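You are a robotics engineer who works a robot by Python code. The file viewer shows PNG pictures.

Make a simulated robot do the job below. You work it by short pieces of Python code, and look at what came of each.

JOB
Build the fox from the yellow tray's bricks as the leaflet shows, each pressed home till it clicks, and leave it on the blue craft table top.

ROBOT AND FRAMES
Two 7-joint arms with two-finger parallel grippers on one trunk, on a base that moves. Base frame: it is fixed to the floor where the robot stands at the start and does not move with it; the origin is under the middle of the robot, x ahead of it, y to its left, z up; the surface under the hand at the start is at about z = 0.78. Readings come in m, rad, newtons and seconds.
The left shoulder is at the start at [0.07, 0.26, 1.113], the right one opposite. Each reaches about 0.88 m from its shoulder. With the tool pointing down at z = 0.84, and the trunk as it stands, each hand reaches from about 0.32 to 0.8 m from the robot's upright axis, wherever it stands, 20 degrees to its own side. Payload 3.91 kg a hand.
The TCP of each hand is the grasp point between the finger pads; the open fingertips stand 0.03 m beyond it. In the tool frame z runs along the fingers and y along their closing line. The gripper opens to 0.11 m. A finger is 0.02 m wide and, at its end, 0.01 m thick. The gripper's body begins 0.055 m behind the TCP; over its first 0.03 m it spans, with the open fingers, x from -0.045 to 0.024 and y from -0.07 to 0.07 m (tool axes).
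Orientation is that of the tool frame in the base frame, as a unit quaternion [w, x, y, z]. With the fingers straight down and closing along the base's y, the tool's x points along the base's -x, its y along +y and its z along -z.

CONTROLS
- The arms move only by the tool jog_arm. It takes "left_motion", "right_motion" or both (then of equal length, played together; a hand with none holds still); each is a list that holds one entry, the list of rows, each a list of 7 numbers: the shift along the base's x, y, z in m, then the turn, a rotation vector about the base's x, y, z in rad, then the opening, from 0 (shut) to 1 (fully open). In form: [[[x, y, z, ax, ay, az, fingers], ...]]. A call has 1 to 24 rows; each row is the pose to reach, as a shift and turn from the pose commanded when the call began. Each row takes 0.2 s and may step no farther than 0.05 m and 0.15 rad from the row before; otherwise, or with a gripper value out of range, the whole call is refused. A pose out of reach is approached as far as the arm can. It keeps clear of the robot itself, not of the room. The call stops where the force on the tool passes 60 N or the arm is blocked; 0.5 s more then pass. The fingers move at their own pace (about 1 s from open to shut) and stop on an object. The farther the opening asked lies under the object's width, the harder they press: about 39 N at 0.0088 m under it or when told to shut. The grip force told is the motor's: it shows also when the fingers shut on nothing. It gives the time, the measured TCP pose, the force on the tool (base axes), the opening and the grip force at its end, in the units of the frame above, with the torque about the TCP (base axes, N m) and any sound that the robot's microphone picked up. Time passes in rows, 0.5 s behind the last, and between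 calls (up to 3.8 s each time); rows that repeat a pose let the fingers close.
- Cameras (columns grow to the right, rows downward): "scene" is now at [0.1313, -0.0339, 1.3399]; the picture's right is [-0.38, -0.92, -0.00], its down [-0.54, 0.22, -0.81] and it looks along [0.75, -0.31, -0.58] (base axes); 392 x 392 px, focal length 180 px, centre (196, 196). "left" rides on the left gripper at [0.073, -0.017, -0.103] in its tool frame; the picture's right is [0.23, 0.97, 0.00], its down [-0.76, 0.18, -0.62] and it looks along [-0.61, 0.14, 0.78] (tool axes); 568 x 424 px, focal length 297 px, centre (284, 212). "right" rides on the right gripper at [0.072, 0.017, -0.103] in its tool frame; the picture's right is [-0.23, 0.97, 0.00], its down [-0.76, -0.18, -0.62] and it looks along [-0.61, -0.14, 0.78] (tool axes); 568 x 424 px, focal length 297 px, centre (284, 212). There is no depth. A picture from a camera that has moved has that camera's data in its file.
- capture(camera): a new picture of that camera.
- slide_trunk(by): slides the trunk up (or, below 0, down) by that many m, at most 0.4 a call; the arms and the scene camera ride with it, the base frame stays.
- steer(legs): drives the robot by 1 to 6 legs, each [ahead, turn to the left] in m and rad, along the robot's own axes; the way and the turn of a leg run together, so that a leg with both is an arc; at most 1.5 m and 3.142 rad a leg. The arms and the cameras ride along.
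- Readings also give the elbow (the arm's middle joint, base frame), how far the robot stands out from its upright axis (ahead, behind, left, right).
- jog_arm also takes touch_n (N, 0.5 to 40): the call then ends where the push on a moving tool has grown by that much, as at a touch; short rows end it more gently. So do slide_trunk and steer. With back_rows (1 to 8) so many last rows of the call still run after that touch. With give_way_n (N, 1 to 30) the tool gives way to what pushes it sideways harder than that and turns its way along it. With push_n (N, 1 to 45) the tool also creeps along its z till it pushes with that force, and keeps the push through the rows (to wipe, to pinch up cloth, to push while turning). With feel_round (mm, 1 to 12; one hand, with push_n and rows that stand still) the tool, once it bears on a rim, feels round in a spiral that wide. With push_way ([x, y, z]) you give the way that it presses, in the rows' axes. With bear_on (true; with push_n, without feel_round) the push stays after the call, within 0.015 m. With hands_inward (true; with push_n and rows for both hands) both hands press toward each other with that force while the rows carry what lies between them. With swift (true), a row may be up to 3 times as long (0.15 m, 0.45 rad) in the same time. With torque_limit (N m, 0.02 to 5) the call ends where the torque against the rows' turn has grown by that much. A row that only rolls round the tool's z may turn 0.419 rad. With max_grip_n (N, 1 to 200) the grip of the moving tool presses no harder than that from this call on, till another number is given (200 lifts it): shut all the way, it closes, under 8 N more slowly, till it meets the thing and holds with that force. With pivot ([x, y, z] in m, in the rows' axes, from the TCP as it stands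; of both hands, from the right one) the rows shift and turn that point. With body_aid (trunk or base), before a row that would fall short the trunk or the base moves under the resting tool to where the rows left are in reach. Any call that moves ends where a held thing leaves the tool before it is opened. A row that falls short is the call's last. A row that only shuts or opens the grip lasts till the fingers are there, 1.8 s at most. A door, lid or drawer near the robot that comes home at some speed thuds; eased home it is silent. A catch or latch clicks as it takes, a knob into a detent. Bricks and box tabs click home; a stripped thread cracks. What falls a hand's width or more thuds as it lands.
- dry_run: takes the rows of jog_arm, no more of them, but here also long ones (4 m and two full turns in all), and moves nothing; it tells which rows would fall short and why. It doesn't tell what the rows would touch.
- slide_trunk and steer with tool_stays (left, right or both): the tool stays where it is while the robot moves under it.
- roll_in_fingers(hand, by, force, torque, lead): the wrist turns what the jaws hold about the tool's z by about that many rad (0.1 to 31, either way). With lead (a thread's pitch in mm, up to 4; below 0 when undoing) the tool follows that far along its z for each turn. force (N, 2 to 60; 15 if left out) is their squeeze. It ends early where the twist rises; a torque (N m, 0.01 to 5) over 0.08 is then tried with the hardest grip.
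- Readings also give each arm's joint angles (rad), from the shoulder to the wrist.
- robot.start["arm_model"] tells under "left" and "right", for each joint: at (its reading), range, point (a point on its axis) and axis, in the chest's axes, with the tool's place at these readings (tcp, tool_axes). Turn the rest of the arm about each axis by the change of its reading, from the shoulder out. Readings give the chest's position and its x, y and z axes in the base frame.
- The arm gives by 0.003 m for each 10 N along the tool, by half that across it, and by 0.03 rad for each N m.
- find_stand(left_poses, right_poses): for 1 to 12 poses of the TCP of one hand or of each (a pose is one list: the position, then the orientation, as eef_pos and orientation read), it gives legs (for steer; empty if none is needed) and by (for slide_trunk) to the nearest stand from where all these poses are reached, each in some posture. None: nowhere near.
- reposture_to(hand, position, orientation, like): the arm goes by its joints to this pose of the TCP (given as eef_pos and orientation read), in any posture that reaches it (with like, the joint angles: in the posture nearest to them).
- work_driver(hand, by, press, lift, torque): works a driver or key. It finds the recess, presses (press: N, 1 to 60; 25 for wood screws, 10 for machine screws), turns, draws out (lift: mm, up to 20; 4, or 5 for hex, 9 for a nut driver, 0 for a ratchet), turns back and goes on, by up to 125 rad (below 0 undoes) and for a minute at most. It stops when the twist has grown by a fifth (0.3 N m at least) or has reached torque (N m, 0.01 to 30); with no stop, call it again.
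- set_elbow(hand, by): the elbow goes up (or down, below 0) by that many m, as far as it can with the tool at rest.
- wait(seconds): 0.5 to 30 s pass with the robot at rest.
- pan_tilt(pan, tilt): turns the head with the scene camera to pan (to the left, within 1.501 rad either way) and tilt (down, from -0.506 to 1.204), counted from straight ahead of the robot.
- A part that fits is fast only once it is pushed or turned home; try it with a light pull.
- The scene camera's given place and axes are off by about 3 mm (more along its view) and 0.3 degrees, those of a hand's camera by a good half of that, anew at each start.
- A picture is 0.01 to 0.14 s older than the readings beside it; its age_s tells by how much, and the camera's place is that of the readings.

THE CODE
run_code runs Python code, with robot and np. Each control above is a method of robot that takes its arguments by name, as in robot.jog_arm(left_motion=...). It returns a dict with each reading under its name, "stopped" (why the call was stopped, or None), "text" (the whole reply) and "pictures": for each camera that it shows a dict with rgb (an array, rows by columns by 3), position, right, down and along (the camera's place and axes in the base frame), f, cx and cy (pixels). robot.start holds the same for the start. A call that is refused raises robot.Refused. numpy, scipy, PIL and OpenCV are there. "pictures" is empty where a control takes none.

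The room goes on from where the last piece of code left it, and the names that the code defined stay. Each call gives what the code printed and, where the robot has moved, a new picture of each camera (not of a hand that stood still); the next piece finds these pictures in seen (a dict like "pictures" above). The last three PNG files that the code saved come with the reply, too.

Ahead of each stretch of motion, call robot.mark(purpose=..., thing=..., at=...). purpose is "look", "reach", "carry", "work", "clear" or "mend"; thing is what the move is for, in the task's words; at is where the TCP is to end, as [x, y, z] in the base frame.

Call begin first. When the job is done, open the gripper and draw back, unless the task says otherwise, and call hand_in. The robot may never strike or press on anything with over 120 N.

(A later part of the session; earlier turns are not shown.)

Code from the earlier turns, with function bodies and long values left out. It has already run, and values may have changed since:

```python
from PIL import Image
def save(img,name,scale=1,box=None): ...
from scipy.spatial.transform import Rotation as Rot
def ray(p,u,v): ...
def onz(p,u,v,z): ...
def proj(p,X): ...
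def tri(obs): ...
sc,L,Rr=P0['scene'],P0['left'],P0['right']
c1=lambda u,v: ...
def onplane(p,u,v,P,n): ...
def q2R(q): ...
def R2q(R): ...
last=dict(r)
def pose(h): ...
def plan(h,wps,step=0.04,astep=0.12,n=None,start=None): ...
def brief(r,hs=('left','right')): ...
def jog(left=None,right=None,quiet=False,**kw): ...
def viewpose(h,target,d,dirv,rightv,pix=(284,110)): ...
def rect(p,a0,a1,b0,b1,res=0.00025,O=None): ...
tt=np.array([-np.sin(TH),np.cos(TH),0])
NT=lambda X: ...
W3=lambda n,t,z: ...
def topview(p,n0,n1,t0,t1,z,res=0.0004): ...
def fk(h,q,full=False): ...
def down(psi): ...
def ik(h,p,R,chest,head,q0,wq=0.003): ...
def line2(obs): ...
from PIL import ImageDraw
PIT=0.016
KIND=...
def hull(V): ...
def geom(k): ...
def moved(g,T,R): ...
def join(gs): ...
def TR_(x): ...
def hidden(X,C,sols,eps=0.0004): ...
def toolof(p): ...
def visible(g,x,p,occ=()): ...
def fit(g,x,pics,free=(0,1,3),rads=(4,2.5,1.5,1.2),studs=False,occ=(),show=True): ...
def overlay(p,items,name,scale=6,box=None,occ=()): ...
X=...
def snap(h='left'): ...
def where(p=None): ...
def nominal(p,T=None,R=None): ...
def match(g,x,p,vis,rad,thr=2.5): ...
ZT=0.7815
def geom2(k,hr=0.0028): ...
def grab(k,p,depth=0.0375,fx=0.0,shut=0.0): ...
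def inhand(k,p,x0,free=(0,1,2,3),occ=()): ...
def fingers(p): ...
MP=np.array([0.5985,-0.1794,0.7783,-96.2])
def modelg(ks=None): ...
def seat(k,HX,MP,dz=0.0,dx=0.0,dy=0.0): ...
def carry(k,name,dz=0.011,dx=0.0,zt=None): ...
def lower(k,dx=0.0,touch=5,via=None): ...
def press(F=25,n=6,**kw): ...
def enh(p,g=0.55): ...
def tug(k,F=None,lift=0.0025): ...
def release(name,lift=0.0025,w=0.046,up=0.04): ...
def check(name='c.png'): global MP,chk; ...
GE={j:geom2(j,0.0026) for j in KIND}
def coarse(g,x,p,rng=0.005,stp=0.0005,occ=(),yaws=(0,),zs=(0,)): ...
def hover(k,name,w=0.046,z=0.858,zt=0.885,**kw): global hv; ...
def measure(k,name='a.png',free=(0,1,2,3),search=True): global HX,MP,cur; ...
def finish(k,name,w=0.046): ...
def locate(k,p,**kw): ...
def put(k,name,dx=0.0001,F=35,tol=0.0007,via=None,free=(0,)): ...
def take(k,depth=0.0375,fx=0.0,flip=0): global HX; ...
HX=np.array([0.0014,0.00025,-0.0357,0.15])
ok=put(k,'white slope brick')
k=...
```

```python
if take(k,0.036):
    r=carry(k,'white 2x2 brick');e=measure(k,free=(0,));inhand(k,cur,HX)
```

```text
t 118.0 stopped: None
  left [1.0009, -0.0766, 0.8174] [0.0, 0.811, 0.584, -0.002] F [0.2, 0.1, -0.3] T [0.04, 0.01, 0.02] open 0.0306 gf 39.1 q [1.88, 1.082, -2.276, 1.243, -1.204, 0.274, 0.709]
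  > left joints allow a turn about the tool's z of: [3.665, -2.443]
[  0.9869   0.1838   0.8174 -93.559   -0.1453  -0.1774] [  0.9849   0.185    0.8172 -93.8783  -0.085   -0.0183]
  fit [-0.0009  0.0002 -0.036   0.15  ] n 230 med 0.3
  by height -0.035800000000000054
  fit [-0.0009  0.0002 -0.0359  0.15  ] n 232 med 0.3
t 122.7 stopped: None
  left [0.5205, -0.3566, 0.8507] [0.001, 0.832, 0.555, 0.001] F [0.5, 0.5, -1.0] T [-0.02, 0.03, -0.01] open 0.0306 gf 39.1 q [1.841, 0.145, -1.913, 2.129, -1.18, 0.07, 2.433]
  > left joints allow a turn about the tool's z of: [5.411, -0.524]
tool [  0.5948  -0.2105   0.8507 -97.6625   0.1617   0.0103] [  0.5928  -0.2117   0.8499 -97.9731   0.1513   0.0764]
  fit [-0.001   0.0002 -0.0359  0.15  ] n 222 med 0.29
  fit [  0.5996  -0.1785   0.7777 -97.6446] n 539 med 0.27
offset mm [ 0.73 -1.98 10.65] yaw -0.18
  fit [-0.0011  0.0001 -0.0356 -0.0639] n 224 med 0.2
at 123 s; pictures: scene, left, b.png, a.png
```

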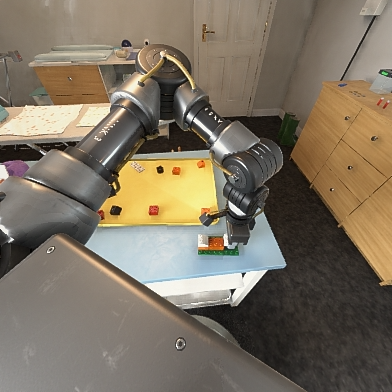

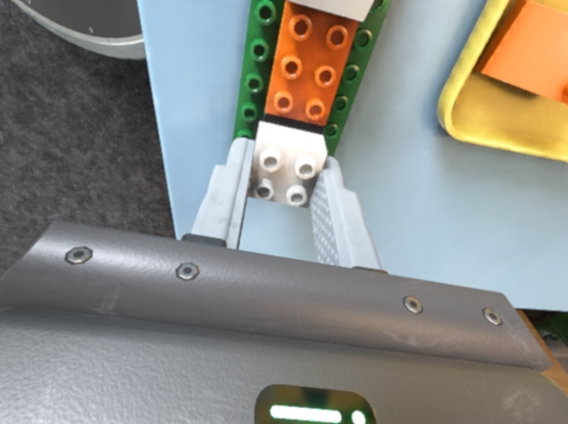

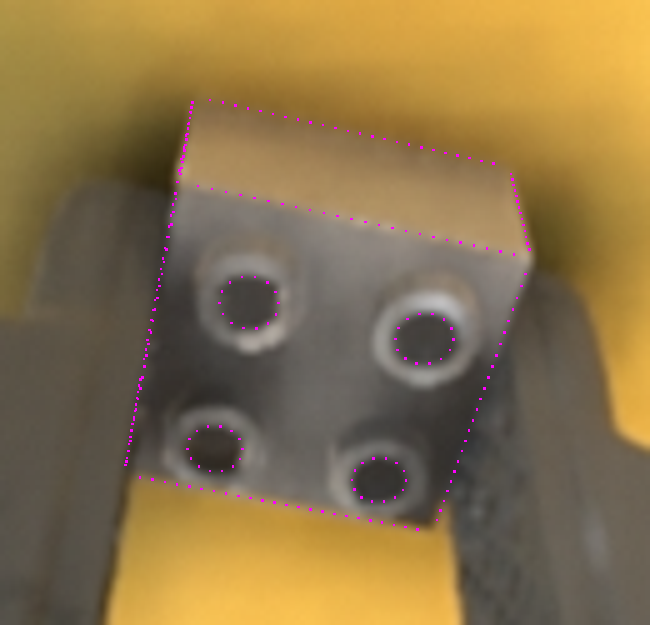

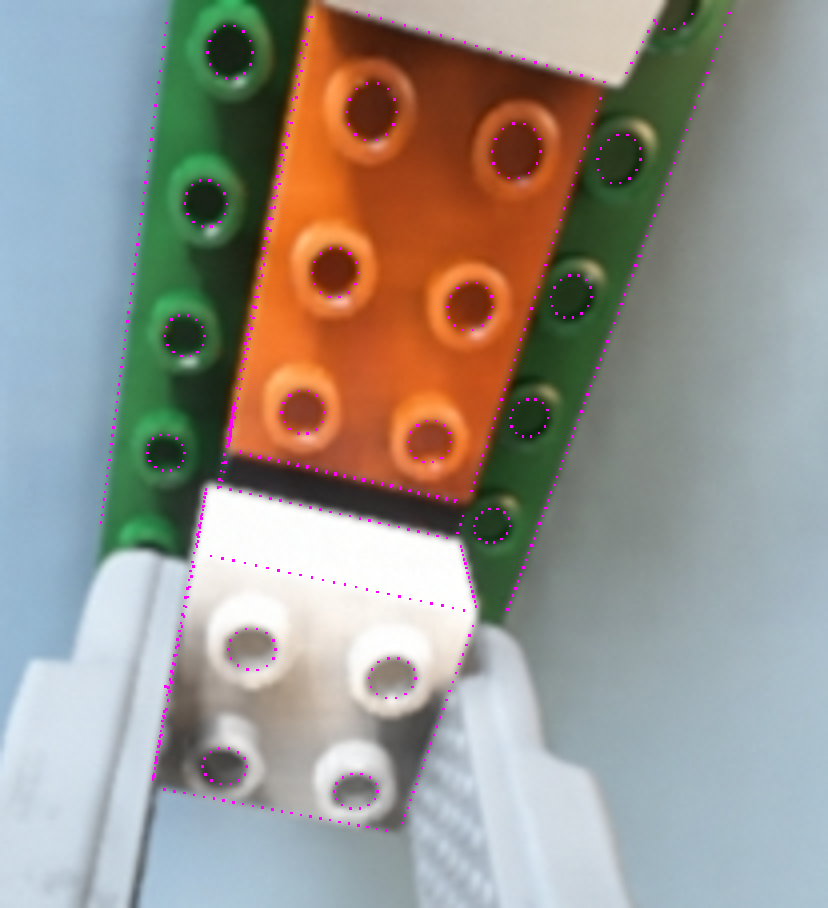

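```python
def hover(k,name,w=0.046,z=0.858,zt=0.885,flip=0,**kw):
    global hv
    x=X[k];P=W3(*x[:2],z);R=down(x[3]+flip);p0,R0=pose('left');d=P-p0;d[2]=0;D=np.linalg.norm(d);d/=D;up=lambda p,z:np.r_[p[:2],z]
    rows=plan('left',[(up(p0+0.02*d,max(p0[2]+0.008,0.875)),None),(up(p0+min(0.08,D*0.6)*d,max(zt,p0[2]+0.008)),Rot.from_rotvec(0.15*(R*R0.inv()).as_rotvec())*R0),(up(P-0.02*d,zt-0.005),R,w/0.11),(P,R)],step=0.04)
    t=robot.dry_run(left_motion=[rows])['text']
    if 'every row' not in t: print(t);return None
    robot.mark(purpose='reach',thing=name,at=W3(*x[:2],0.818).tolist())
    r=jog(left=rows);hv=snap();print(where(),where(hv),r['chest position'],NT(np.array(r['left_elbow'])))
    kw.setdefault('yaws',(-3,-1.5,0,1.5,3));locate(k,hv,**kw)
ok=put(k,'white 2x2 brick')
if ok and finish(k,'white 2x2 brick',w=0.043):
    k='osl';X[k][:2]=[1.007,-0.176];hover(k,'orange 2x2 slope',w=0.043,flip=-180,yaws=(-3,0,3,6,9))
```

```text
t 124.7 stopped: stopped in row 8 (left hand): the force on the tool changed by as much as was asked; the commanded pose now lies on the row's line, as far along as the tool got
  left [0.5229, -0.3573, 0.8433] [0.001, 0.832, 0.555, 0.002] F [-0.3, -0.2, -0.2] T [-0.01, 0.02, 0.04] open 0.0306 gf 38.6 q [1.827, 0.148, -1.922, 2.124, -1.178, 0.054, 2.423]
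  > left joints allow a turn about the tool's z of: [5.411, -0.524]
  > stopped in row 8 (left hand): the force on the tool changed by as much as was asked; the commanded pose now lies on the row's line, as far along as the tool got
tool [  0.5973  -0.2106   0.8433 -97.6623   0.2374   0.0963] [  0.5951  -0.2103   0.8433 -98.006    0.2381   0.1109]
  fit [-0.001   0.0002 -0.0359  0.15  ] n 223 med 0.3
  fit [  0.6     -0.178    0.7777 -97.7902] n 562 med 0.3
offset mm [-0.4  -0.06  4.08] yaw -0.07
t 126.3 stopped: None
  left [0.5221, -0.3573, 0.8395] [0.004, 0.832, 0.555, 0.002] F [3.5, 2.6, 35.1] T [0.08, 0.05, 0.03] open 0.0306 gf 38.8 q [1.81, 0.147, -1.927, 2.114, -1.18, 0.038, 2.414]
  > left_mean force: [2.34, 1.48, 24.57]
  > right_mean force: [0.0, -0.06, -0.05]
  > left joints allow a turn about the tool's z of: [5.411, -0.524]
  > heard: click
tool [  0.5965  -0.2108   0.8395 -97.6628   0.4954  -0.1309] [  0.5948  -0.2105   0.838  -97.8871   0.5368  -0.0214]
  fit [-0.0008  0.0002 -0.0355  0.15  ] n 228 med 0.39
  fit [  0.5998  -0.1773   0.7776 -97.7503] n 543 med 0.38
offset mm [ 0.72  0.04 -0.75] yaw 0.01
t 127.2 stopped: None
  left [0.5221, -0.3562, 0.841] [0.001, 0.832, 0.555, 0.002] F [1.0, 1.0, -0.7] T [-0.02, 0.0, 0.03] open 0.0306 gf 39.2 q [1.817, 0.148, -1.92, 2.124, -1.183, 0.047, 2.421]
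  > left joints allow a turn about the tool's z of: [5.411, -0.524]
tool [  0.5962  -0.2097   0.841  -97.6623   0.2374   0.0963] [  0.5961  -0.2096   0.841  -97.8989   0.2328   0.0881]
  fit [-0.0008  0.0002 -0.0355  0.15  ] n 223 med 0.36
  fit [  0.6009  -0.1764   0.7804 -97.7907] n 556 med 0.32
offset mm [ 0.66  0.1  -0.44] yaw 0.04
t 128.8 stopped: None
  left [0.5228, -0.3575, 0.8824] [0.003, 0.832, 0.555, 0.001] F [0.9, 0.0, 0.1] T [0.0, 0.02, 0.01] open 0.0427 gf 0.0 q [1.897, 0.166, -1.855, 2.147, -1.21, 0.145, 2.44]
  > left joints allow a turn about the tool's z of: [5.411, -0.524]
  fit [  0.6006  -0.1786   0.7783 -97.8716] n 588 med 0.21
left hand would fall short: row 12 (row 12: joint 3 at its end (1 is at the shoulder); short by 0.013 m and 0.0 rad; another posture of the arm reaches the last pose; with body_aid the robot looks for a place from which the rows are in reach)
at 129 s; pictures: scene, left, a.png, b.png, c.png
```

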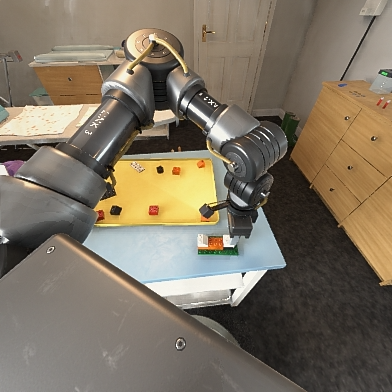

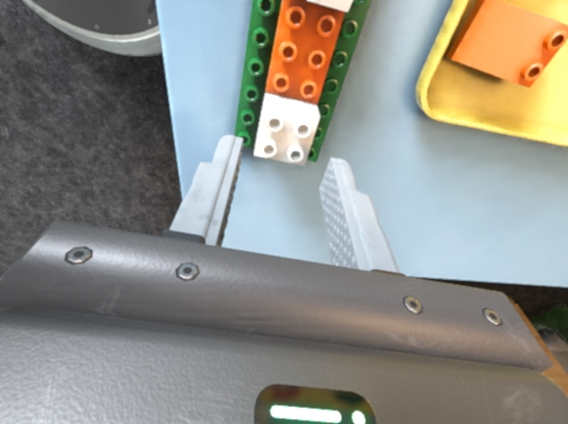

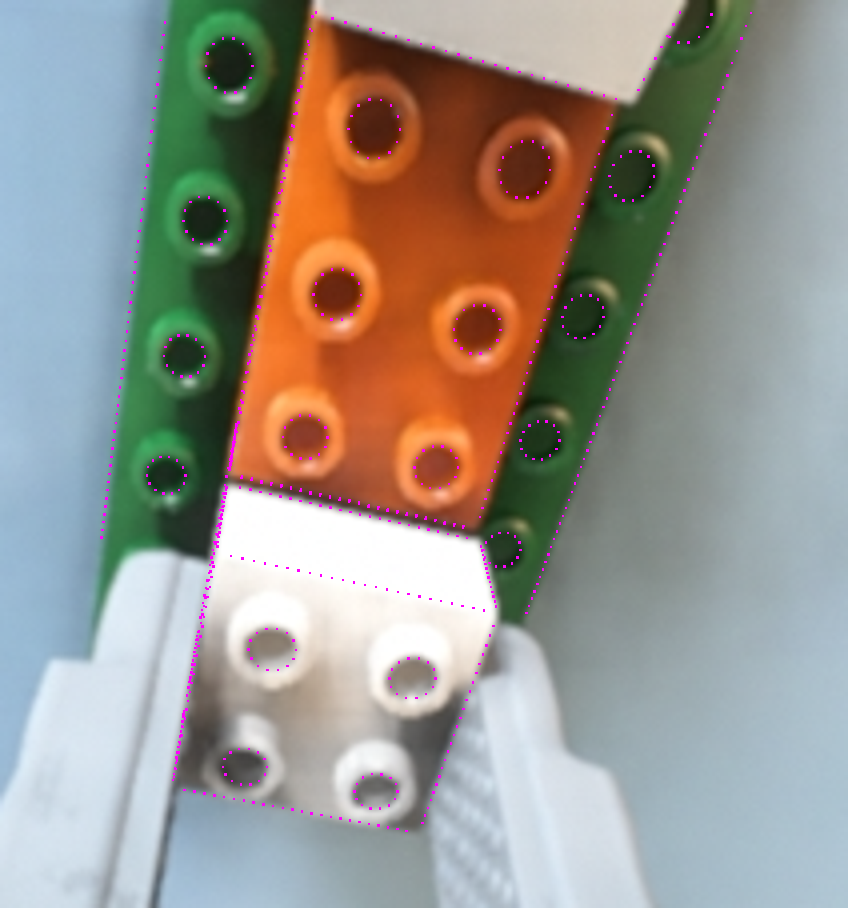

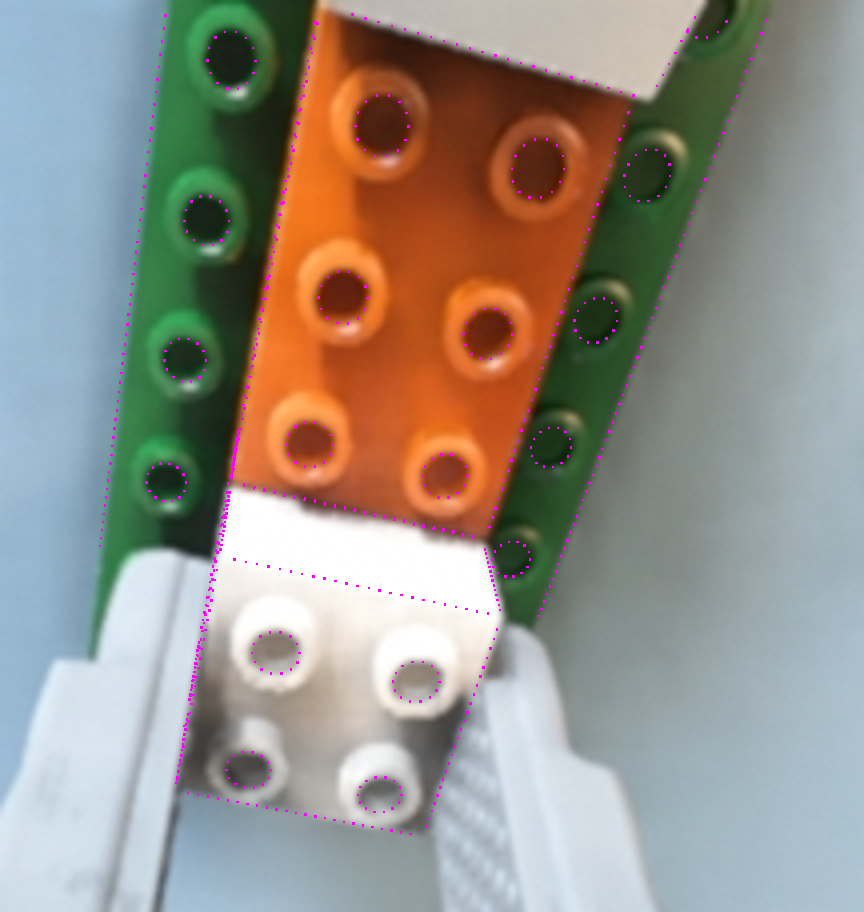

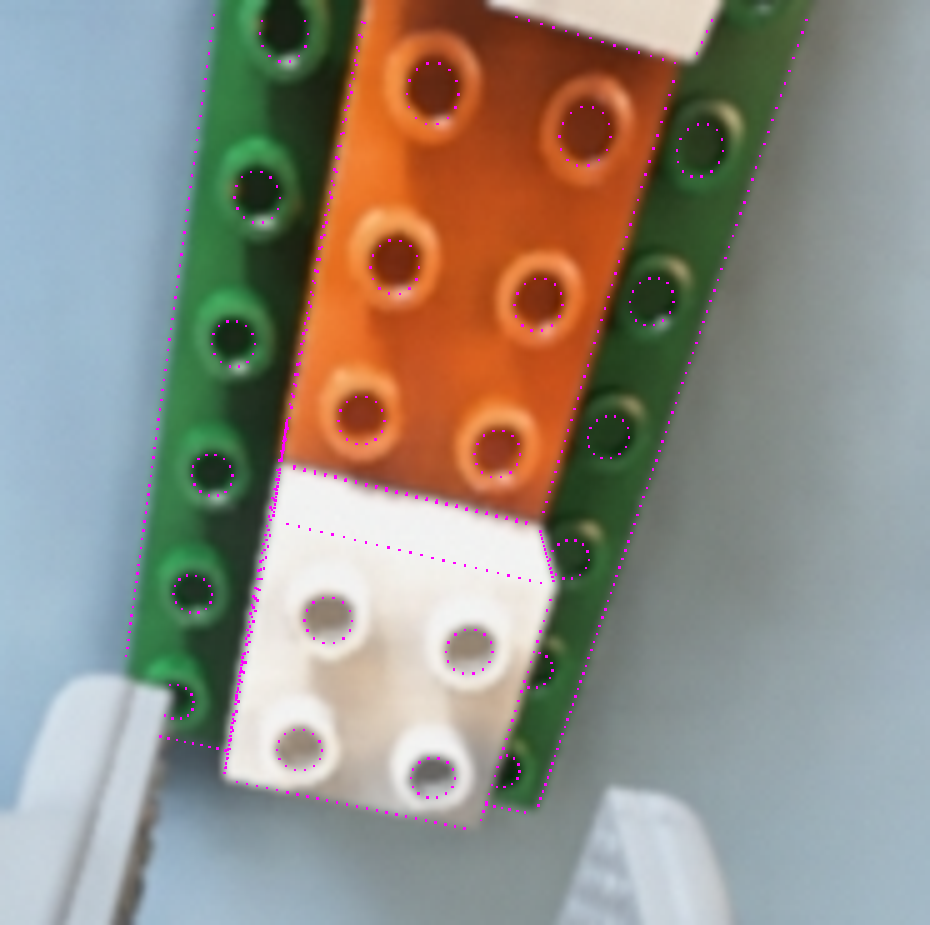

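```python
x=X[k];R=down(x[3]-180);p0,R0=pose('left');print(last['chest position'],last['left_elbow'])
for z1,z2,stp in[(0.88,0.858,0.03),(0.868,0.856,0.04),(0.868,0.856,0.03),(0.86,0.852,0.03),(0.855,0.848,0.025)]:
    rows=plan('left',[(W3(0.64,-0.207,0.888),None),(W3(x[0]-0.03,x[1],z1),R),(W3(x[0],x[1],z2),R),(W3(x[0],x[1],0.817),R)],step=stp)
    print(z1,z2,stp,len(rows),robot.dry_run(left_motion=[rows])['text'])
for z in(0.88,0.858,0.817):
    for cz in(1.112,1.08):print(z,cz,ik('left',W3(x[0],x[1],z),R,np.array([0.21,-0.098,cz]),-0.8746,np.array([1.7,0.3,-2.1,0.8,-1.2,0.5,1.3])))
```

```text
[0.209, -0.0978, 1.1126] [0.7126, -0.2406, 1.2255]
0.88 0.858 0.03 17 left hand would fall short: row 15, 16, 17 (row 15: joint 3 at its end (1 is at the shoulder); short by 0.008 m and 0.0 rad; another posture of the arm reaches the last pose; with body_aid the robot looks for a place from which the rows are in reach)
0.868 0.856 0.04 13 left hand would fall short: row 12, 13 (row 12: joint 3 at its end (1 is at the shoulder); short by 0.015 m and 0.0 rad; another posture of the arm reaches the last pose; with body_aid the robot looks for a place from which the rows are in reach)
0.868 0.856 0.03 17 left hand would fall short: row 15, 16, 17 (row 15: joint 3 at its end (1 is at the shoulder); short by 0.005 m and 0.0 rad; another posture of the arm reaches the last pose; with body_aid the robot looks for a place from which the rows are in reach)
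0.86 0.852 0.03 16 left hand would fall short: row 15, 16 (row 15: joint 3 at its end (1 is at the shoulder); short by 0.019 m and 0.0 rad; another posture of the arm reaches the last pose; with body_aid the robot looks for a place from which the rows are in reach)
0.855 0.848 0.025 19 left hand would fall short: row 18, 19 (row 18: joint 3 at its end (1 is at the shoulder); short by 0.022 m and 0.0 rad; another posture of the arm reaches the last pose; with body_aid the robot looks for a place from which the rows are in reach)
0.88 1.112 (array([ 1.7293,  0.1367, -2.5656,  0.4751, -1.1493,  0.9175,  1.2476]), np.float64(0.006593454361644085))
0.88 1.08 (array([ 1.7867,  0.139 , -2.5656,  0.4978, -1.1982,  0.9314,  1.2189]), np.float64(0.009128648748352099))
0.858 1.112 (array([ 1.6895,  0.135 , -2.5656,  0.4587, -1.114 ,  0.9072,  1.268 ]), np.float64(0.005604154115732107))
0.858 1.08 (array([ 1.7473,  0.1374, -2.5656,  0.4823, -1.1649,  0.922 ,  1.2385]), np.float64(0.007247252721029558))
0.817 1.112 (array([ 1.6144,  0.1315, -2.5656,  0.4261, -1.0457,  0.8863,  1.3069]), np.float64(0.005436060727925022))
0.817 1.08 (array([ 1.6731,  0.1343, -2.5656,  0.4518, -1.0993,  0.9028,  1.2765]), np.float64(0.005379116986305273))
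at 129 s; pictures: scene
```

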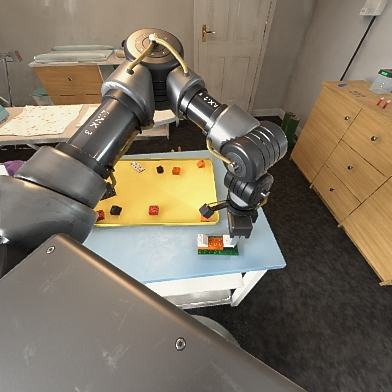

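```python
X['red23']=np.array([0.753,0.233,ZT,-75.])
qq=np.array([1.9,0.6,-2.2,1.5,-1.2,0.2,1.3])
for dh in(-0.12,-0.16):
    print(dh);ch=np.array([0.21,-0.098,1.112]);hd=-0.8746+dh
    for j,psi in dict(osl=-81,red23=-75,wpl=-140,osl3=169,bpl=-68).items():
        for z in(0.815,0.88):
            q,e=ik('left',W3(*X[j][:2],z),down(psi),ch,hd,qq);print(' ',j,z,q.round(2),round(e,4),NT(ch+Rot.from_euler('z',hd).apply(fk('left',q,True)[2][3])).round(2))
    for t_,z in((-0.175,0.84),(-0.195,0.93),(-0.195,0.98),(-0.15,0.98)):
        q,e=ik('left',W3(0.6 if t_<-0.16 else 0.63,t_,z),down(-98),ch,hd,np.array(last['left_joint angles']));print(' ',t_,z,q.round(2),round(e,4))
```

```text
-0.12
  osl 0.815 [ 1.71  0.41 -2.4   0.76 -1.07  0.63  1.36] 0.0002 [ 0.81 -0.04  1.14]
  osl 0.88 [ 1.83  0.4  -2.43  0.79 -1.17  0.69  1.32] 0.0002 [ 0.8  -0.03  1.18]
  red23 0.815 [ 1.56  1.87 -1.7   2.3  -1.47 -0.09  1.42] 0.0001 [0.64 0.44 1.11]
  red23 0.88 [ 1.12  1.92 -1.15  2.37 -1.47  0.1   1.48] 0.0002 [0.63 0.44 1.17]
  wpl 0.815 [ 1.85  1.07 -2.31  1.08 -1.19  0.35 -0.11] 0.0 [0.82 0.21 1.15]
  wpl 0.88 [ 2.01  1.06 -2.32  1.08 -1.35  0.35 -0.16] 0.0 [0.81 0.21 1.18]
  osl3 0.815 [ 1.85  0.59 -2.14  2.13 -1.1  -0.01  0.44] 0.0 [0.82 0.03 1.19]
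  osl3 0.88 [ 2.    0.6  -2.09  2.18 -1.16  0.14  0.48] 0.0 [0.81 0.05 1.23]
  bpl 0.815 [ 1.62  1.65 -1.72  1.8  -1.47 -0.03  1.27] 0.0003 [0.71 0.39 1.11]
  bpl 0.88 [ 2.45  1.47 -2.57  1.67 -1.47  0.08  1.28] 0.0607 [0.75 0.35 1.14]
  -0.175 0.84 [ 1.82  0.34 -1.94  2.36 -1.2  -0.03  2.57] 0.0
  -0.195 0.93 [ 2.02  0.35 -1.81  2.33 -1.22  0.25  2.57] 0.0
  -0.195 0.98 [ 2.13  0.38 -1.75  2.31 -1.24  0.4   2.55] 0.0
  -0.15 0.98 [ 2.16  0.53 -1.78  2.41 -1.25  0.4   2.49] 0.0
-0.16
  osl 0.815 [ 1.72  0.5  -2.33  0.83 -1.11  0.55  1.34] 0.0001 [ 0.82 -0.03  1.14]
  osl 0.88 [ 1.84  0.49 -2.35  0.85 -1.22  0.6   1.3 ] 0.0001 [ 0.81 -0.02  1.18]
  red23 0.815 [ 1.56  1.94 -1.7   2.31 -1.47 -0.09  1.4 ] 0.0001 [0.64 0.43 1.11]
  red23 0.88 [ 1.2   1.99 -1.22  2.37 -1.47  0.1   1.45] 0.0001 [0.63 0.43 1.17]
  wpl 0.815 [ 1.89  1.14 -2.32  1.12 -1.21  0.31 -0.11] 0.0 [0.82 0.21 1.15]
  wpl 0.88 [ 2.05  1.14 -2.32  1.11 -1.38  0.31 -0.17] 0.0 [0.81 0.22 1.18]
  osl3 0.815 [ 1.86  0.64 -2.15  2.17 -1.11 -0.03  0.46] 0.0 [0.83 0.03 1.19]
  osl3 0.88 [ 2.02  0.66 -2.11  2.22 -1.16  0.13  0.5 ] 0.0 [0.82 0.04 1.23]
  bpl 0.815 [ 1.59  1.71 -1.7   1.81 -1.47 -0.03  1.25] 0.0001 [0.71 0.38 1.11]
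  bpl 0.88 [ 0.78  1.78 -0.86  1.86 -1.47  0.13  1.3 ] 0.0004 [0.7  0.38 1.17]
  -0.175 0.84 [ 1.82  0.38 -1.95  2.4  -1.21 -0.05  2.61] 0.0
  -0.195 0.93 [ 2.03  0.39 -1.82  2.38 -1.22  0.25  2.61] 0.0
  -0.195 0.98 [ 2.14  0.42 -1.75  2.36 -1.24  0.4   2.59] 0.0
  -0.15 0.98 [ 2.17  0.57 -1.79  2.45 -1.25  0.41  2.53] 0.0
at 129 s; pictures: none, as the robot has not moved
```

```python
robot.mark(purpose='reach',thing='orange 2x2 slope',at=W3(*X[k][:2],0.818).tolist())
r=robot.steer(legs=[[0.0,-0.12]]);last.update(r);brief(r,['left']);print(where(),r['robot x, y, heading'],r['chest position'])
hover(k,'orange 2x2 slope',w=0.043,flip=-180,zt=0.88,yaws=(-3,0,3,6,9))
save(topview(hv,0.95,1.08,-0.25,-0.02,0.796,0.0002),'b.png')
```

```text
t 130.4 stopped: None
  left [0.4893, -0.3919, 0.8815] [0.001, 0.864, 0.504, -0.001] F [0.6, -0.3, 0.2] T [0.06, 0.0, 0.03] open 0.0427 gf 0.0 q [1.895, 0.169, -1.855, 2.149, -1.208, 0.143, 2.44]
[   0.5737   -0.2527    0.8815 -104.5616    0.0005   -0.162 ] [0.2142, -0.0969, -0.996] [0.2109, -0.0965, 1.1143]
t 133.5 stopped: None
  left [0.9275, -0.4308, 0.8599] [0.0, 0.742, 0.671, -0.001] F [0.1, -0.9, -0.4] T [0.0, 0.02, 0.04] open 0.0427 gf 0.0 q [1.765, 0.403, -2.342, 0.728, -1.208, 0.63, 1.269]
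  > left joints allow a turn about the tool's z of: [4.363, -1.92]
[  1.0072  -0.1774   0.8599 -80.8275  -0.0623  -0.0961] [  1.0059  -0.1778   0.8603 -80.9178  -0.0166  -0.0437] [0.211, -0.0976, 1.1127] [ 0.8049 -0.0374  1.1597]
  fit [  1.0056  -0.1783   0.7829 100.3816] n 179 med 0.23
  fit [  1.0057  -0.1785   0.7822 100.4869] n 174 med 0.23
at 134 s; pictures: scene, right, left, a.png, b.png
```

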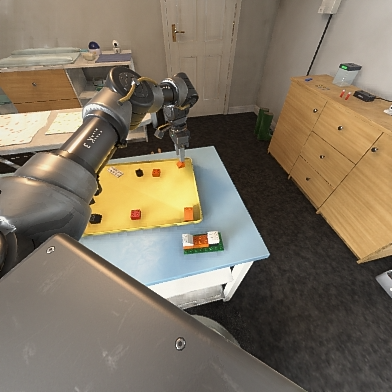

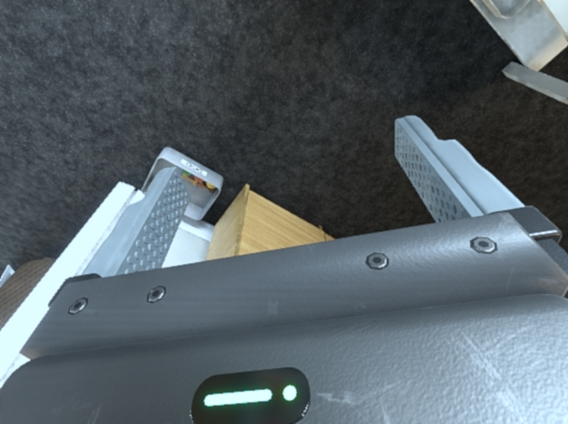

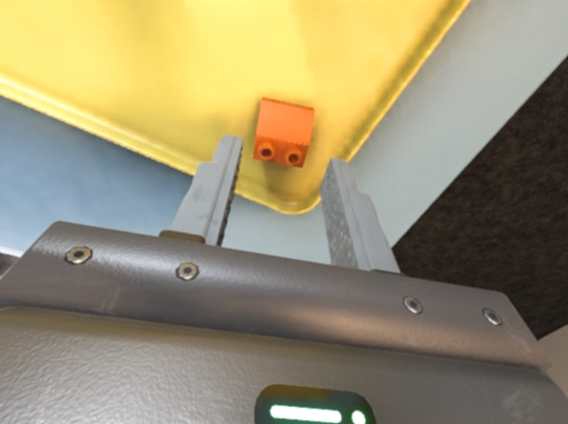

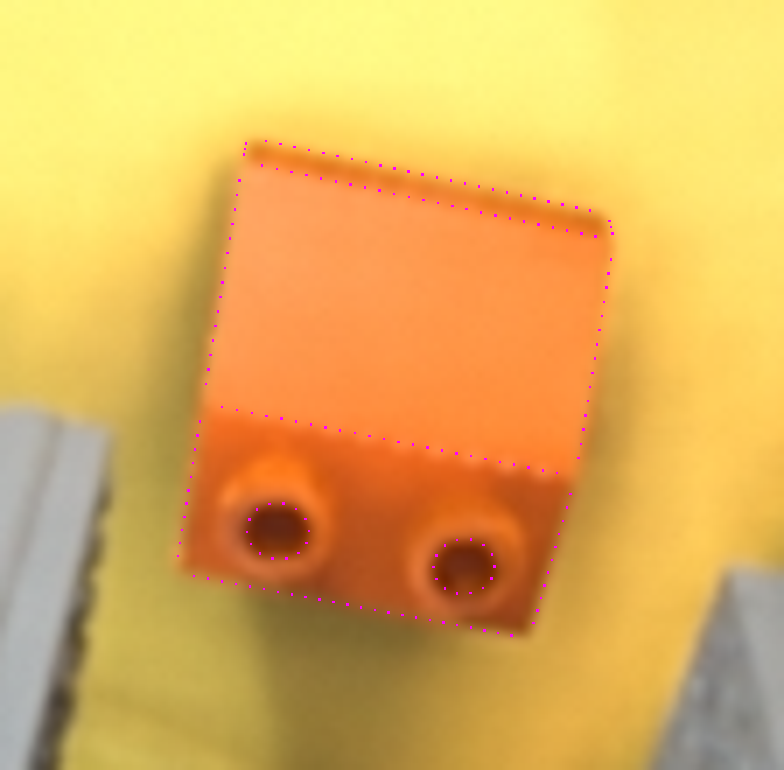

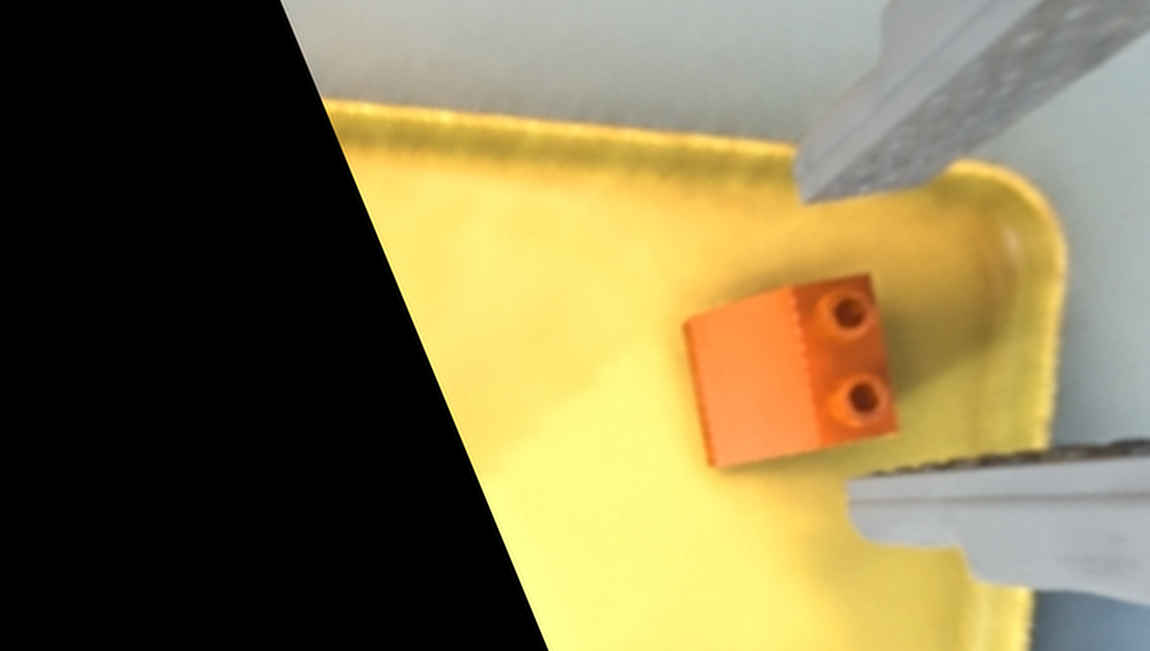

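```python
if take(k,0.0355,fx=0.001,flip=-180):
    r=carry(k,'orange 2x2 slope',dx=-0.005)
    if r: e=measure(k,free=(0,));inhand(k,cur,HX)
```

```text
t 135.8 stopped: None
  left [0.9257, -0.4316, 0.8148] [-0.001, 0.734, 0.679, 0.0] F [-0.5, -0.3, 0.2] T [0.02, -0.01, 0.0] open 0.0308 gf 39.2 q [1.676, 0.398, -2.314, 0.689, -1.157, 0.592, 1.3]
  > left joints allow a turn about the tool's z of: [4.538, -2.094]
[  1.0056  -0.1786   0.8148 -79.5326  -0.0969   0.0612] [  1.0049  -0.1784   0.8147 -79.749   -0.0199   0.0796]
  fit [ -0.0004   0.0002  -0.0331 180.15  ] n 218 med 0.2
  by height -0.03325
  fit [ -0.0004   0.0002  -0.0331 180.15  ] n 219 med 0.2
t 139.5 stopped: None
  left [0.5373, -0.3227, 0.8487] [-0.001, 0.832, 0.555, 0.0] F [-0.2, 0.3, 0.6] T [0.0, -0.01, 0.01] open 0.0308 gf 38.8 q [1.871, 0.333, -1.979, 2.37, -1.157, -0.012, 2.574]
  > left joints allow a turn about the tool's z of: [5.585, -0.349]
tool [  0.6023  -0.1734   0.8487 -97.6626  -0.086    0.0757] [  0.5984  -0.1731   0.8488 -97.9393  -0.0541   0.1576]
  fit [ -0.0005   0.0002  -0.0331 180.15  ] n 211 med 0.29
  fit [  0.5986  -0.1757   0.7792 -97.9753] n 896 med 0.28
offset mm [-3.16 -0.28 10.85] yaw 0.19
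  fit [ -0.0007   0.0001  -0.0327 179.8369] n 214 med 0.18
at 140 s; pictures: scene, left, b.png, a.png
```

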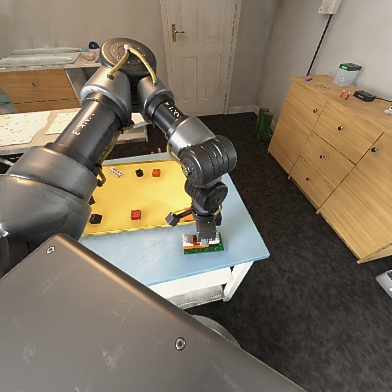

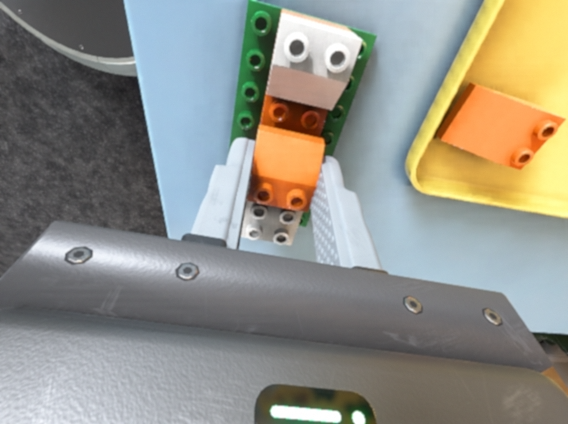

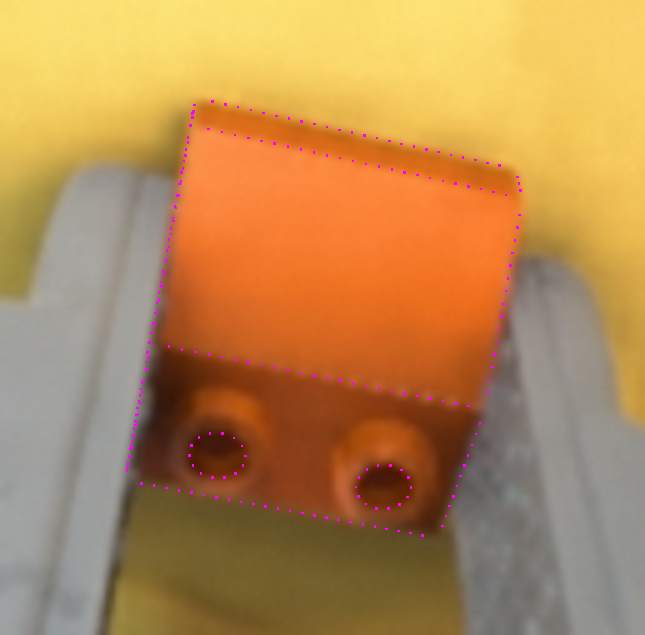

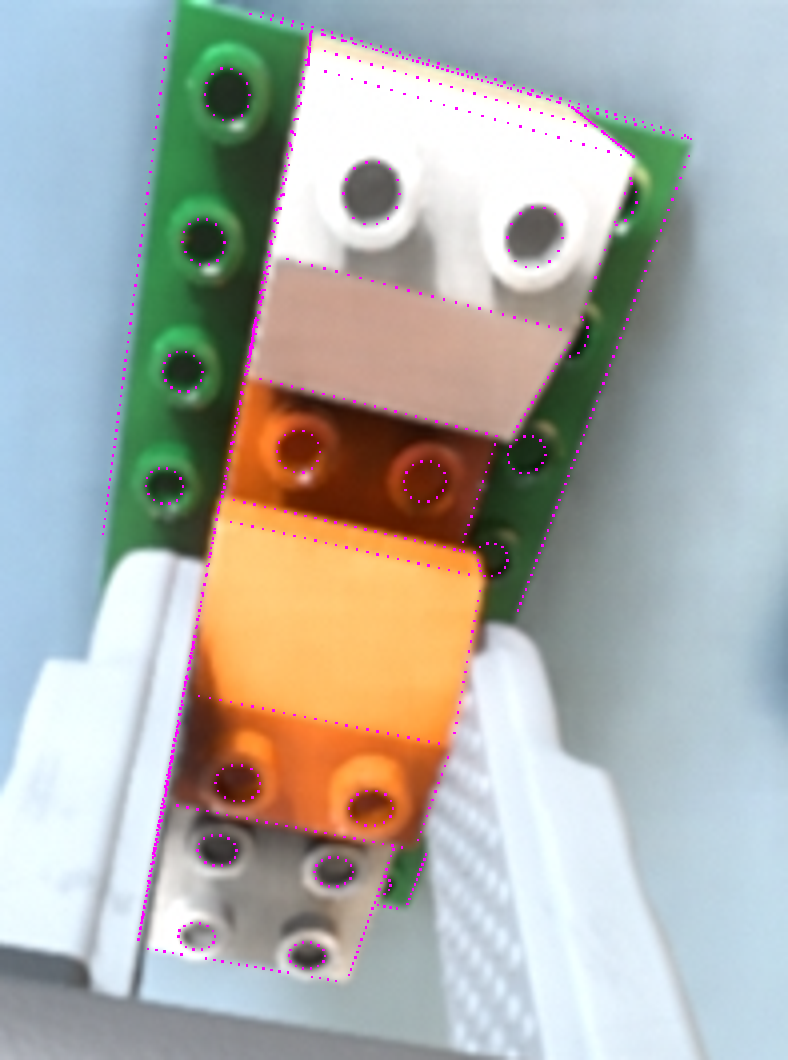

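```python
HX[3]=180.0;HX[1]=0.00015
ok=put(k,'orange 2x2 slope',dx=0.0003)
```

```text
t 141.7 stopped: stopped in row 8 (left hand): the force on the tool changed by as much as was asked; the commanded pose now lies on the row's line, as far along as the tool got
  left [0.5367, -0.3268, 0.8411] [-0.001, 0.832, 0.555, 0.0] F [-0.8, 0.1, 0.1] T [0.04, 0.02, 0.0] open 0.0308 gf 39.8 q [1.85, 0.326, -1.986, 2.351, -1.157, -0.03, 2.56]
  > left joints allow a turn about the tool's z of: [5.585, -0.349]
  > stopped in row 8 (left hand): the force on the tool changed by as much as was asked; the commanded pose now lies on the row's line, as far along as the tool got
tool [  0.6028  -0.1775   0.8411 -97.6626  -0.086    0.0757] [  0.5993  -0.1771   0.8409 -97.9899   0.058    0.1573]
  fit [ -0.0005   0.0001  -0.0331 180.    ] n 216 med 0.2
  fit [  0.5994  -0.177    0.7787 -97.6634] n 963 med 0.21
offset mm [-0.4   0.09  3.51] yaw -0.33
t 143.2 stopped: None
  left [0.5354, -0.3253, 0.8358] [0.004, 0.832, 0.555, 0.0] F [2.9, 0.0, 33.4] T [0.0, 0.07, 0.0] open 0.0308 gf 38.6 q [1.833, 0.326, -1.991, 2.347, -1.161, -0.056, 2.557]
  > left_mean force: [1.69, 0.39, 23.51]
  > right_mean force: [-0.2, -0.13, 0.02]
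  > left joints allow a turn about the tool's z of: [5.411, -0.349]
  > heard: click
tool [  0.6011  -0.1764   0.8358 -97.6634   0.3439  -0.3029] [  0.6     -0.1769   0.8362 -97.9286   0.337   -0.3228]
  fit [ -0.0007   0.0001  -0.0317 180.    ] n 216 med 0.2
  fit [  0.6004  -0.176    0.7791 -97.5753] n 916 med 0.21
offset mm [ 0.37  0.06 -0.22] yaw -0.35
at 143 s; pictures: scene, left, a.png, b.png
```

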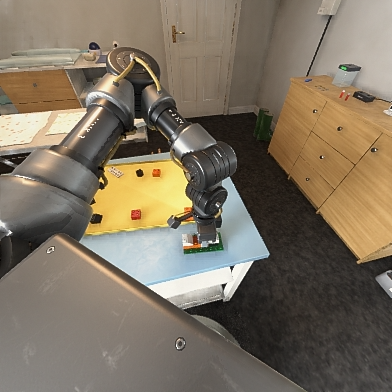

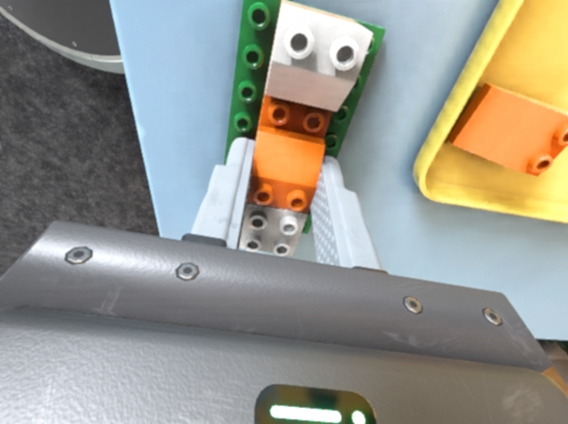

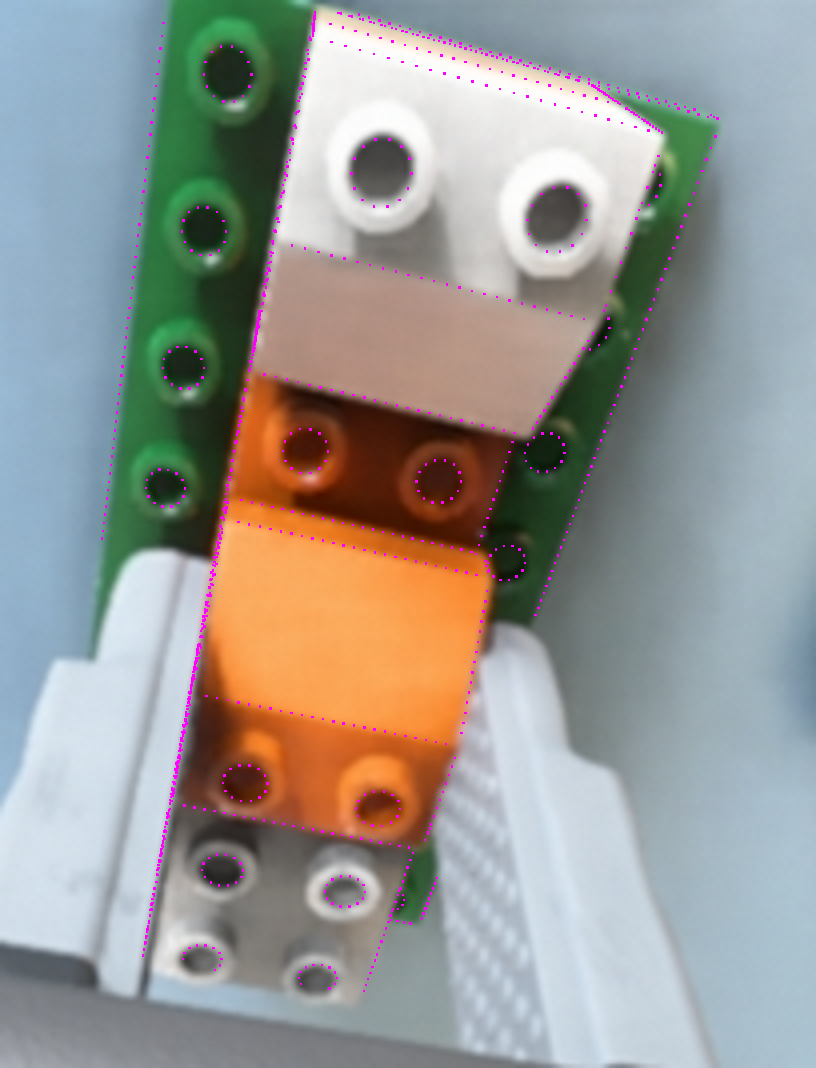

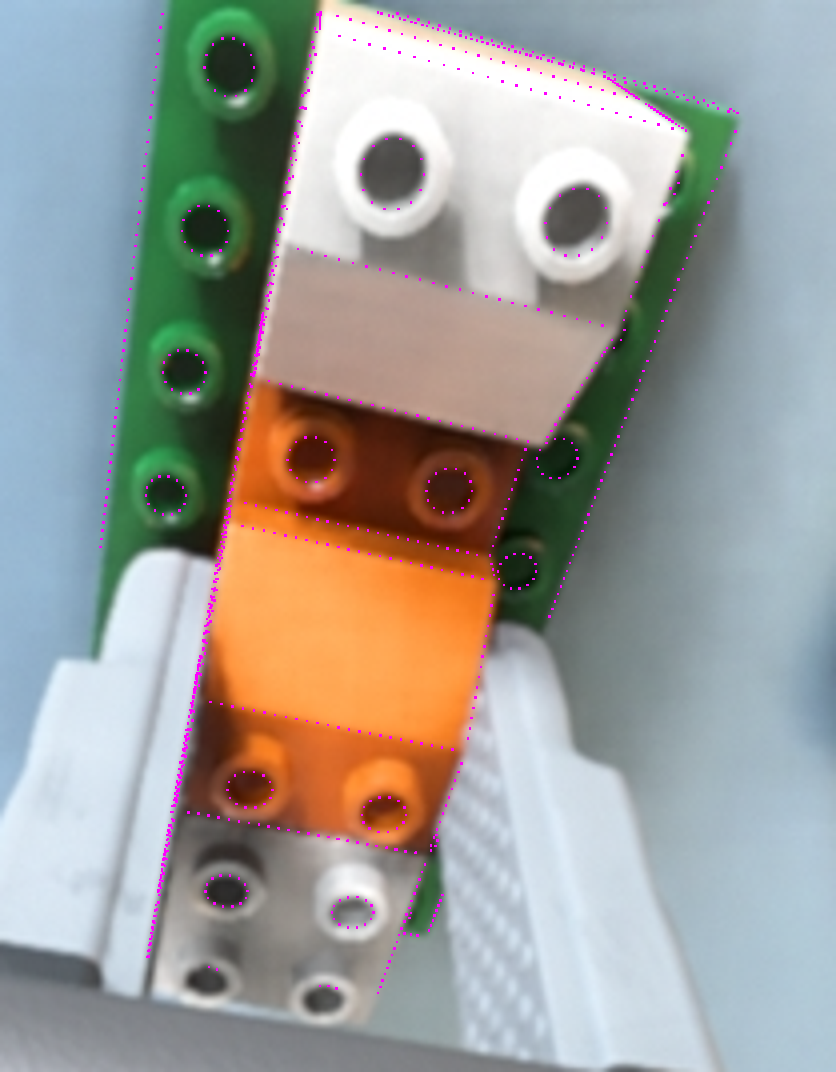

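```python
if ok and finish(k,'orange 2x2 slope',w=0.043):
    s_=robot.capture(camera='scene')['pictures']['scene'];C=chk['position'];uv=proj(s_,[C+tt*d for d in(0,0.02,0.04)]);print(uv)
    box=(140,140,250,250);im=Image.fromarray(s_['rgb']).crop(box).resize((1100,1100),Image.BICUBIC);D=ImageDraw.Draw(im)
    for u,v in (uv-box[:2])*10: D.ellipse((u-4,v-4,u+4,v+4),fill=(255,0,255))
    im.save('a.png')
    L['open']=0.11
    locate('red23',L,rng=0.01,yaws=(-4,-2,0,2,4));im.save('a.png')
    save(topview(L,0.55,0.95,0.1,0.45,0.796,0.0003),'b.png')
    for cz in(1.112,1.2,1.24):
        ch=np.array([0.21,-0.098,cz]);hd=-0.995
        for j,psi in dict(red23=-75,wpl=-140,bpl=-68,o22b=-105,rnd=-120).items():
            q,e=ik('left',W3(*X[j][:2],0.815),down(psi),ch,hd,qq);print(cz,j,q.round(2),round(e,4),[NT(ch+Rot.from_euler('z',hd).apply(fk('left',q,True)[2][i])).round(2) for i in(3,4)])
```

```text
t 144.1 stopped: None
  left [0.5354, -0.3251, 0.8384] [0.001, 0.832, 0.554, 0.0] F [0.0, 0.0, -0.7] T [0.0, 0.03, -0.02] open 0.0308 gf 39.1 q [1.84, 0.326, -1.986, 2.354, -1.164, -0.042, 2.564]
  > left joints allow a turn about the tool's z of: [5.585, -0.349]
tool [  0.6011  -0.1762   0.8384 -97.758    0.086   -0.0758] [  0.5999  -0.1763   0.8365 -97.872    0.1019  -0.0044]
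  fit [ -0.0007   0.0001  -0.0317 180.    ] n 217 med 0.21
  fit [  0.6002  -0.1752   0.7795 -97.5326] n 932 med 0.21
offset mm [ 0.41  0.08 -0.29] yaw -0.34
t 145.8 stopped: None
  left [0.5371, -0.3261, 0.8776] [0.0, 0.832, 0.555, 0.001] F [0.3, 0.4, 0.8] T [0.0, 0.01, -0.04] open 0.0428 gf 0.0 q [1.932, 0.347, -1.925, 2.382, -1.175, 0.075, 2.588]
  > left joints allow a turn about the tool's z of: [5.585, -0.349]
  fit [  0.6012  -0.1768   0.7787 -97.669 ] n 997 med 0.19
[[175.5842 212.6281]
 [167.0378 214.2583]
 [158.3647 215.9126]]
  fit [  0.7617   0.2371   0.7764 -75.2226] n 296 med 0.18
  fit [  0.7601   0.2371   0.7789 -75.0942] n 295 med 0.19
1.112 red23 [ 1.56  1.87 -1.69  2.27 -1.47 -0.08  1.39] 0.0001 [array([0.64, 0.44, 1.11]), array([0.77, 0.24, 1.08])]
1.112 wpl [ 1.85  1.07 -2.31  1.08 -1.19  0.34 -0.11] 0.0 [array([0.82, 0.21, 1.15]), array([1.01, 0.1 , 1.08])]
1.112 bpl [ 1.62  1.65 -1.72  1.8  -1.47 -0.03  1.27] 0.0003 [array([0.71, 0.39, 1.11]), array([0.88, 0.23, 1.08])]
1.112 o22b [ 1.82  0.81 -2.24  1.31 -1.14  0.29  0.98] 0.0 [array([0.83, 0.11, 1.16]), array([ 0.95, -0.07,  1.08])]
1.112 rnd [ 1.86  0.95 -2.27  1.32 -1.16  0.27  0.57] 0.0 [array([0.83, 0.17, 1.16]), array([0.97, 0.  , 1.08])]
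1.2 red23 [ 1.71  1.82 -2.17  2.13 -1.18 -0.27  1.26] 0.0001 [array([0.66, 0.43, 1.17]), array([0.78, 0.25, 1.08])]
1.2 wpl [ 1.61  1.02 -2.29  1.   -0.97  0.37 -0.05] 0.0 [array([0.82, 0.19, 1.19]), array([1.01, 0.1 , 1.08])]
1.2 bpl [ 1.82  1.58 -2.28  1.71 -1.12 -0.06  1.24] 0.0 [array([0.73, 0.37, 1.19]), array([0.88, 0.23, 1.08])]
1.2 o22b [ 1.63  0.77 -2.24  1.21 -0.99  0.25  0.97] 0.0 [array([0.83, 0.1 , 1.2 ]), array([ 0.96, -0.07,  1.08])]
1.2 rnd [ 1.64  0.91 -2.26  1.22 -0.98  0.25  0.58] 0.0 [array([0.83, 0.15, 1.2 ]), array([0.97, 0.  , 1.08])]
1.24 red23 [ 1.67  1.74 -2.34  2.05 -0.97 -0.31  1.22] 0.0001 [array([0.68, 0.41, 1.21]), array([0.78, 0.25, 1.08])]
1.24 wpl [ 1.49  0.98 -2.28  0.92 -0.88  0.4  -0.04] 0.0001 [array([0.83, 0.18, 1.2 ]), array([1.01, 0.1 , 1.08])]
1.24 bpl [ 1.73  1.51 -2.38  1.66 -0.92 -0.04  1.25] 0.0 [array([0.74, 0.35, 1.22]), array([0.88, 0.23, 1.08])]
1.24 o22b [ 1.53  0.74 -2.23  1.13 -0.92  0.25  0.96] 0.0 [array([0.83, 0.08, 1.21]), array([ 0.96, -0.07,  1.08])]
1.24 rnd [ 1.54  0.88 -2.25  1.15 -0.9   0.25  0.58] 0.0 [array([0.83, 0.14, 1.21]), array([0.97, 0.  , 1.08])]
at 146 s; pictures: scene, left, c.png, a.png, b.png
```

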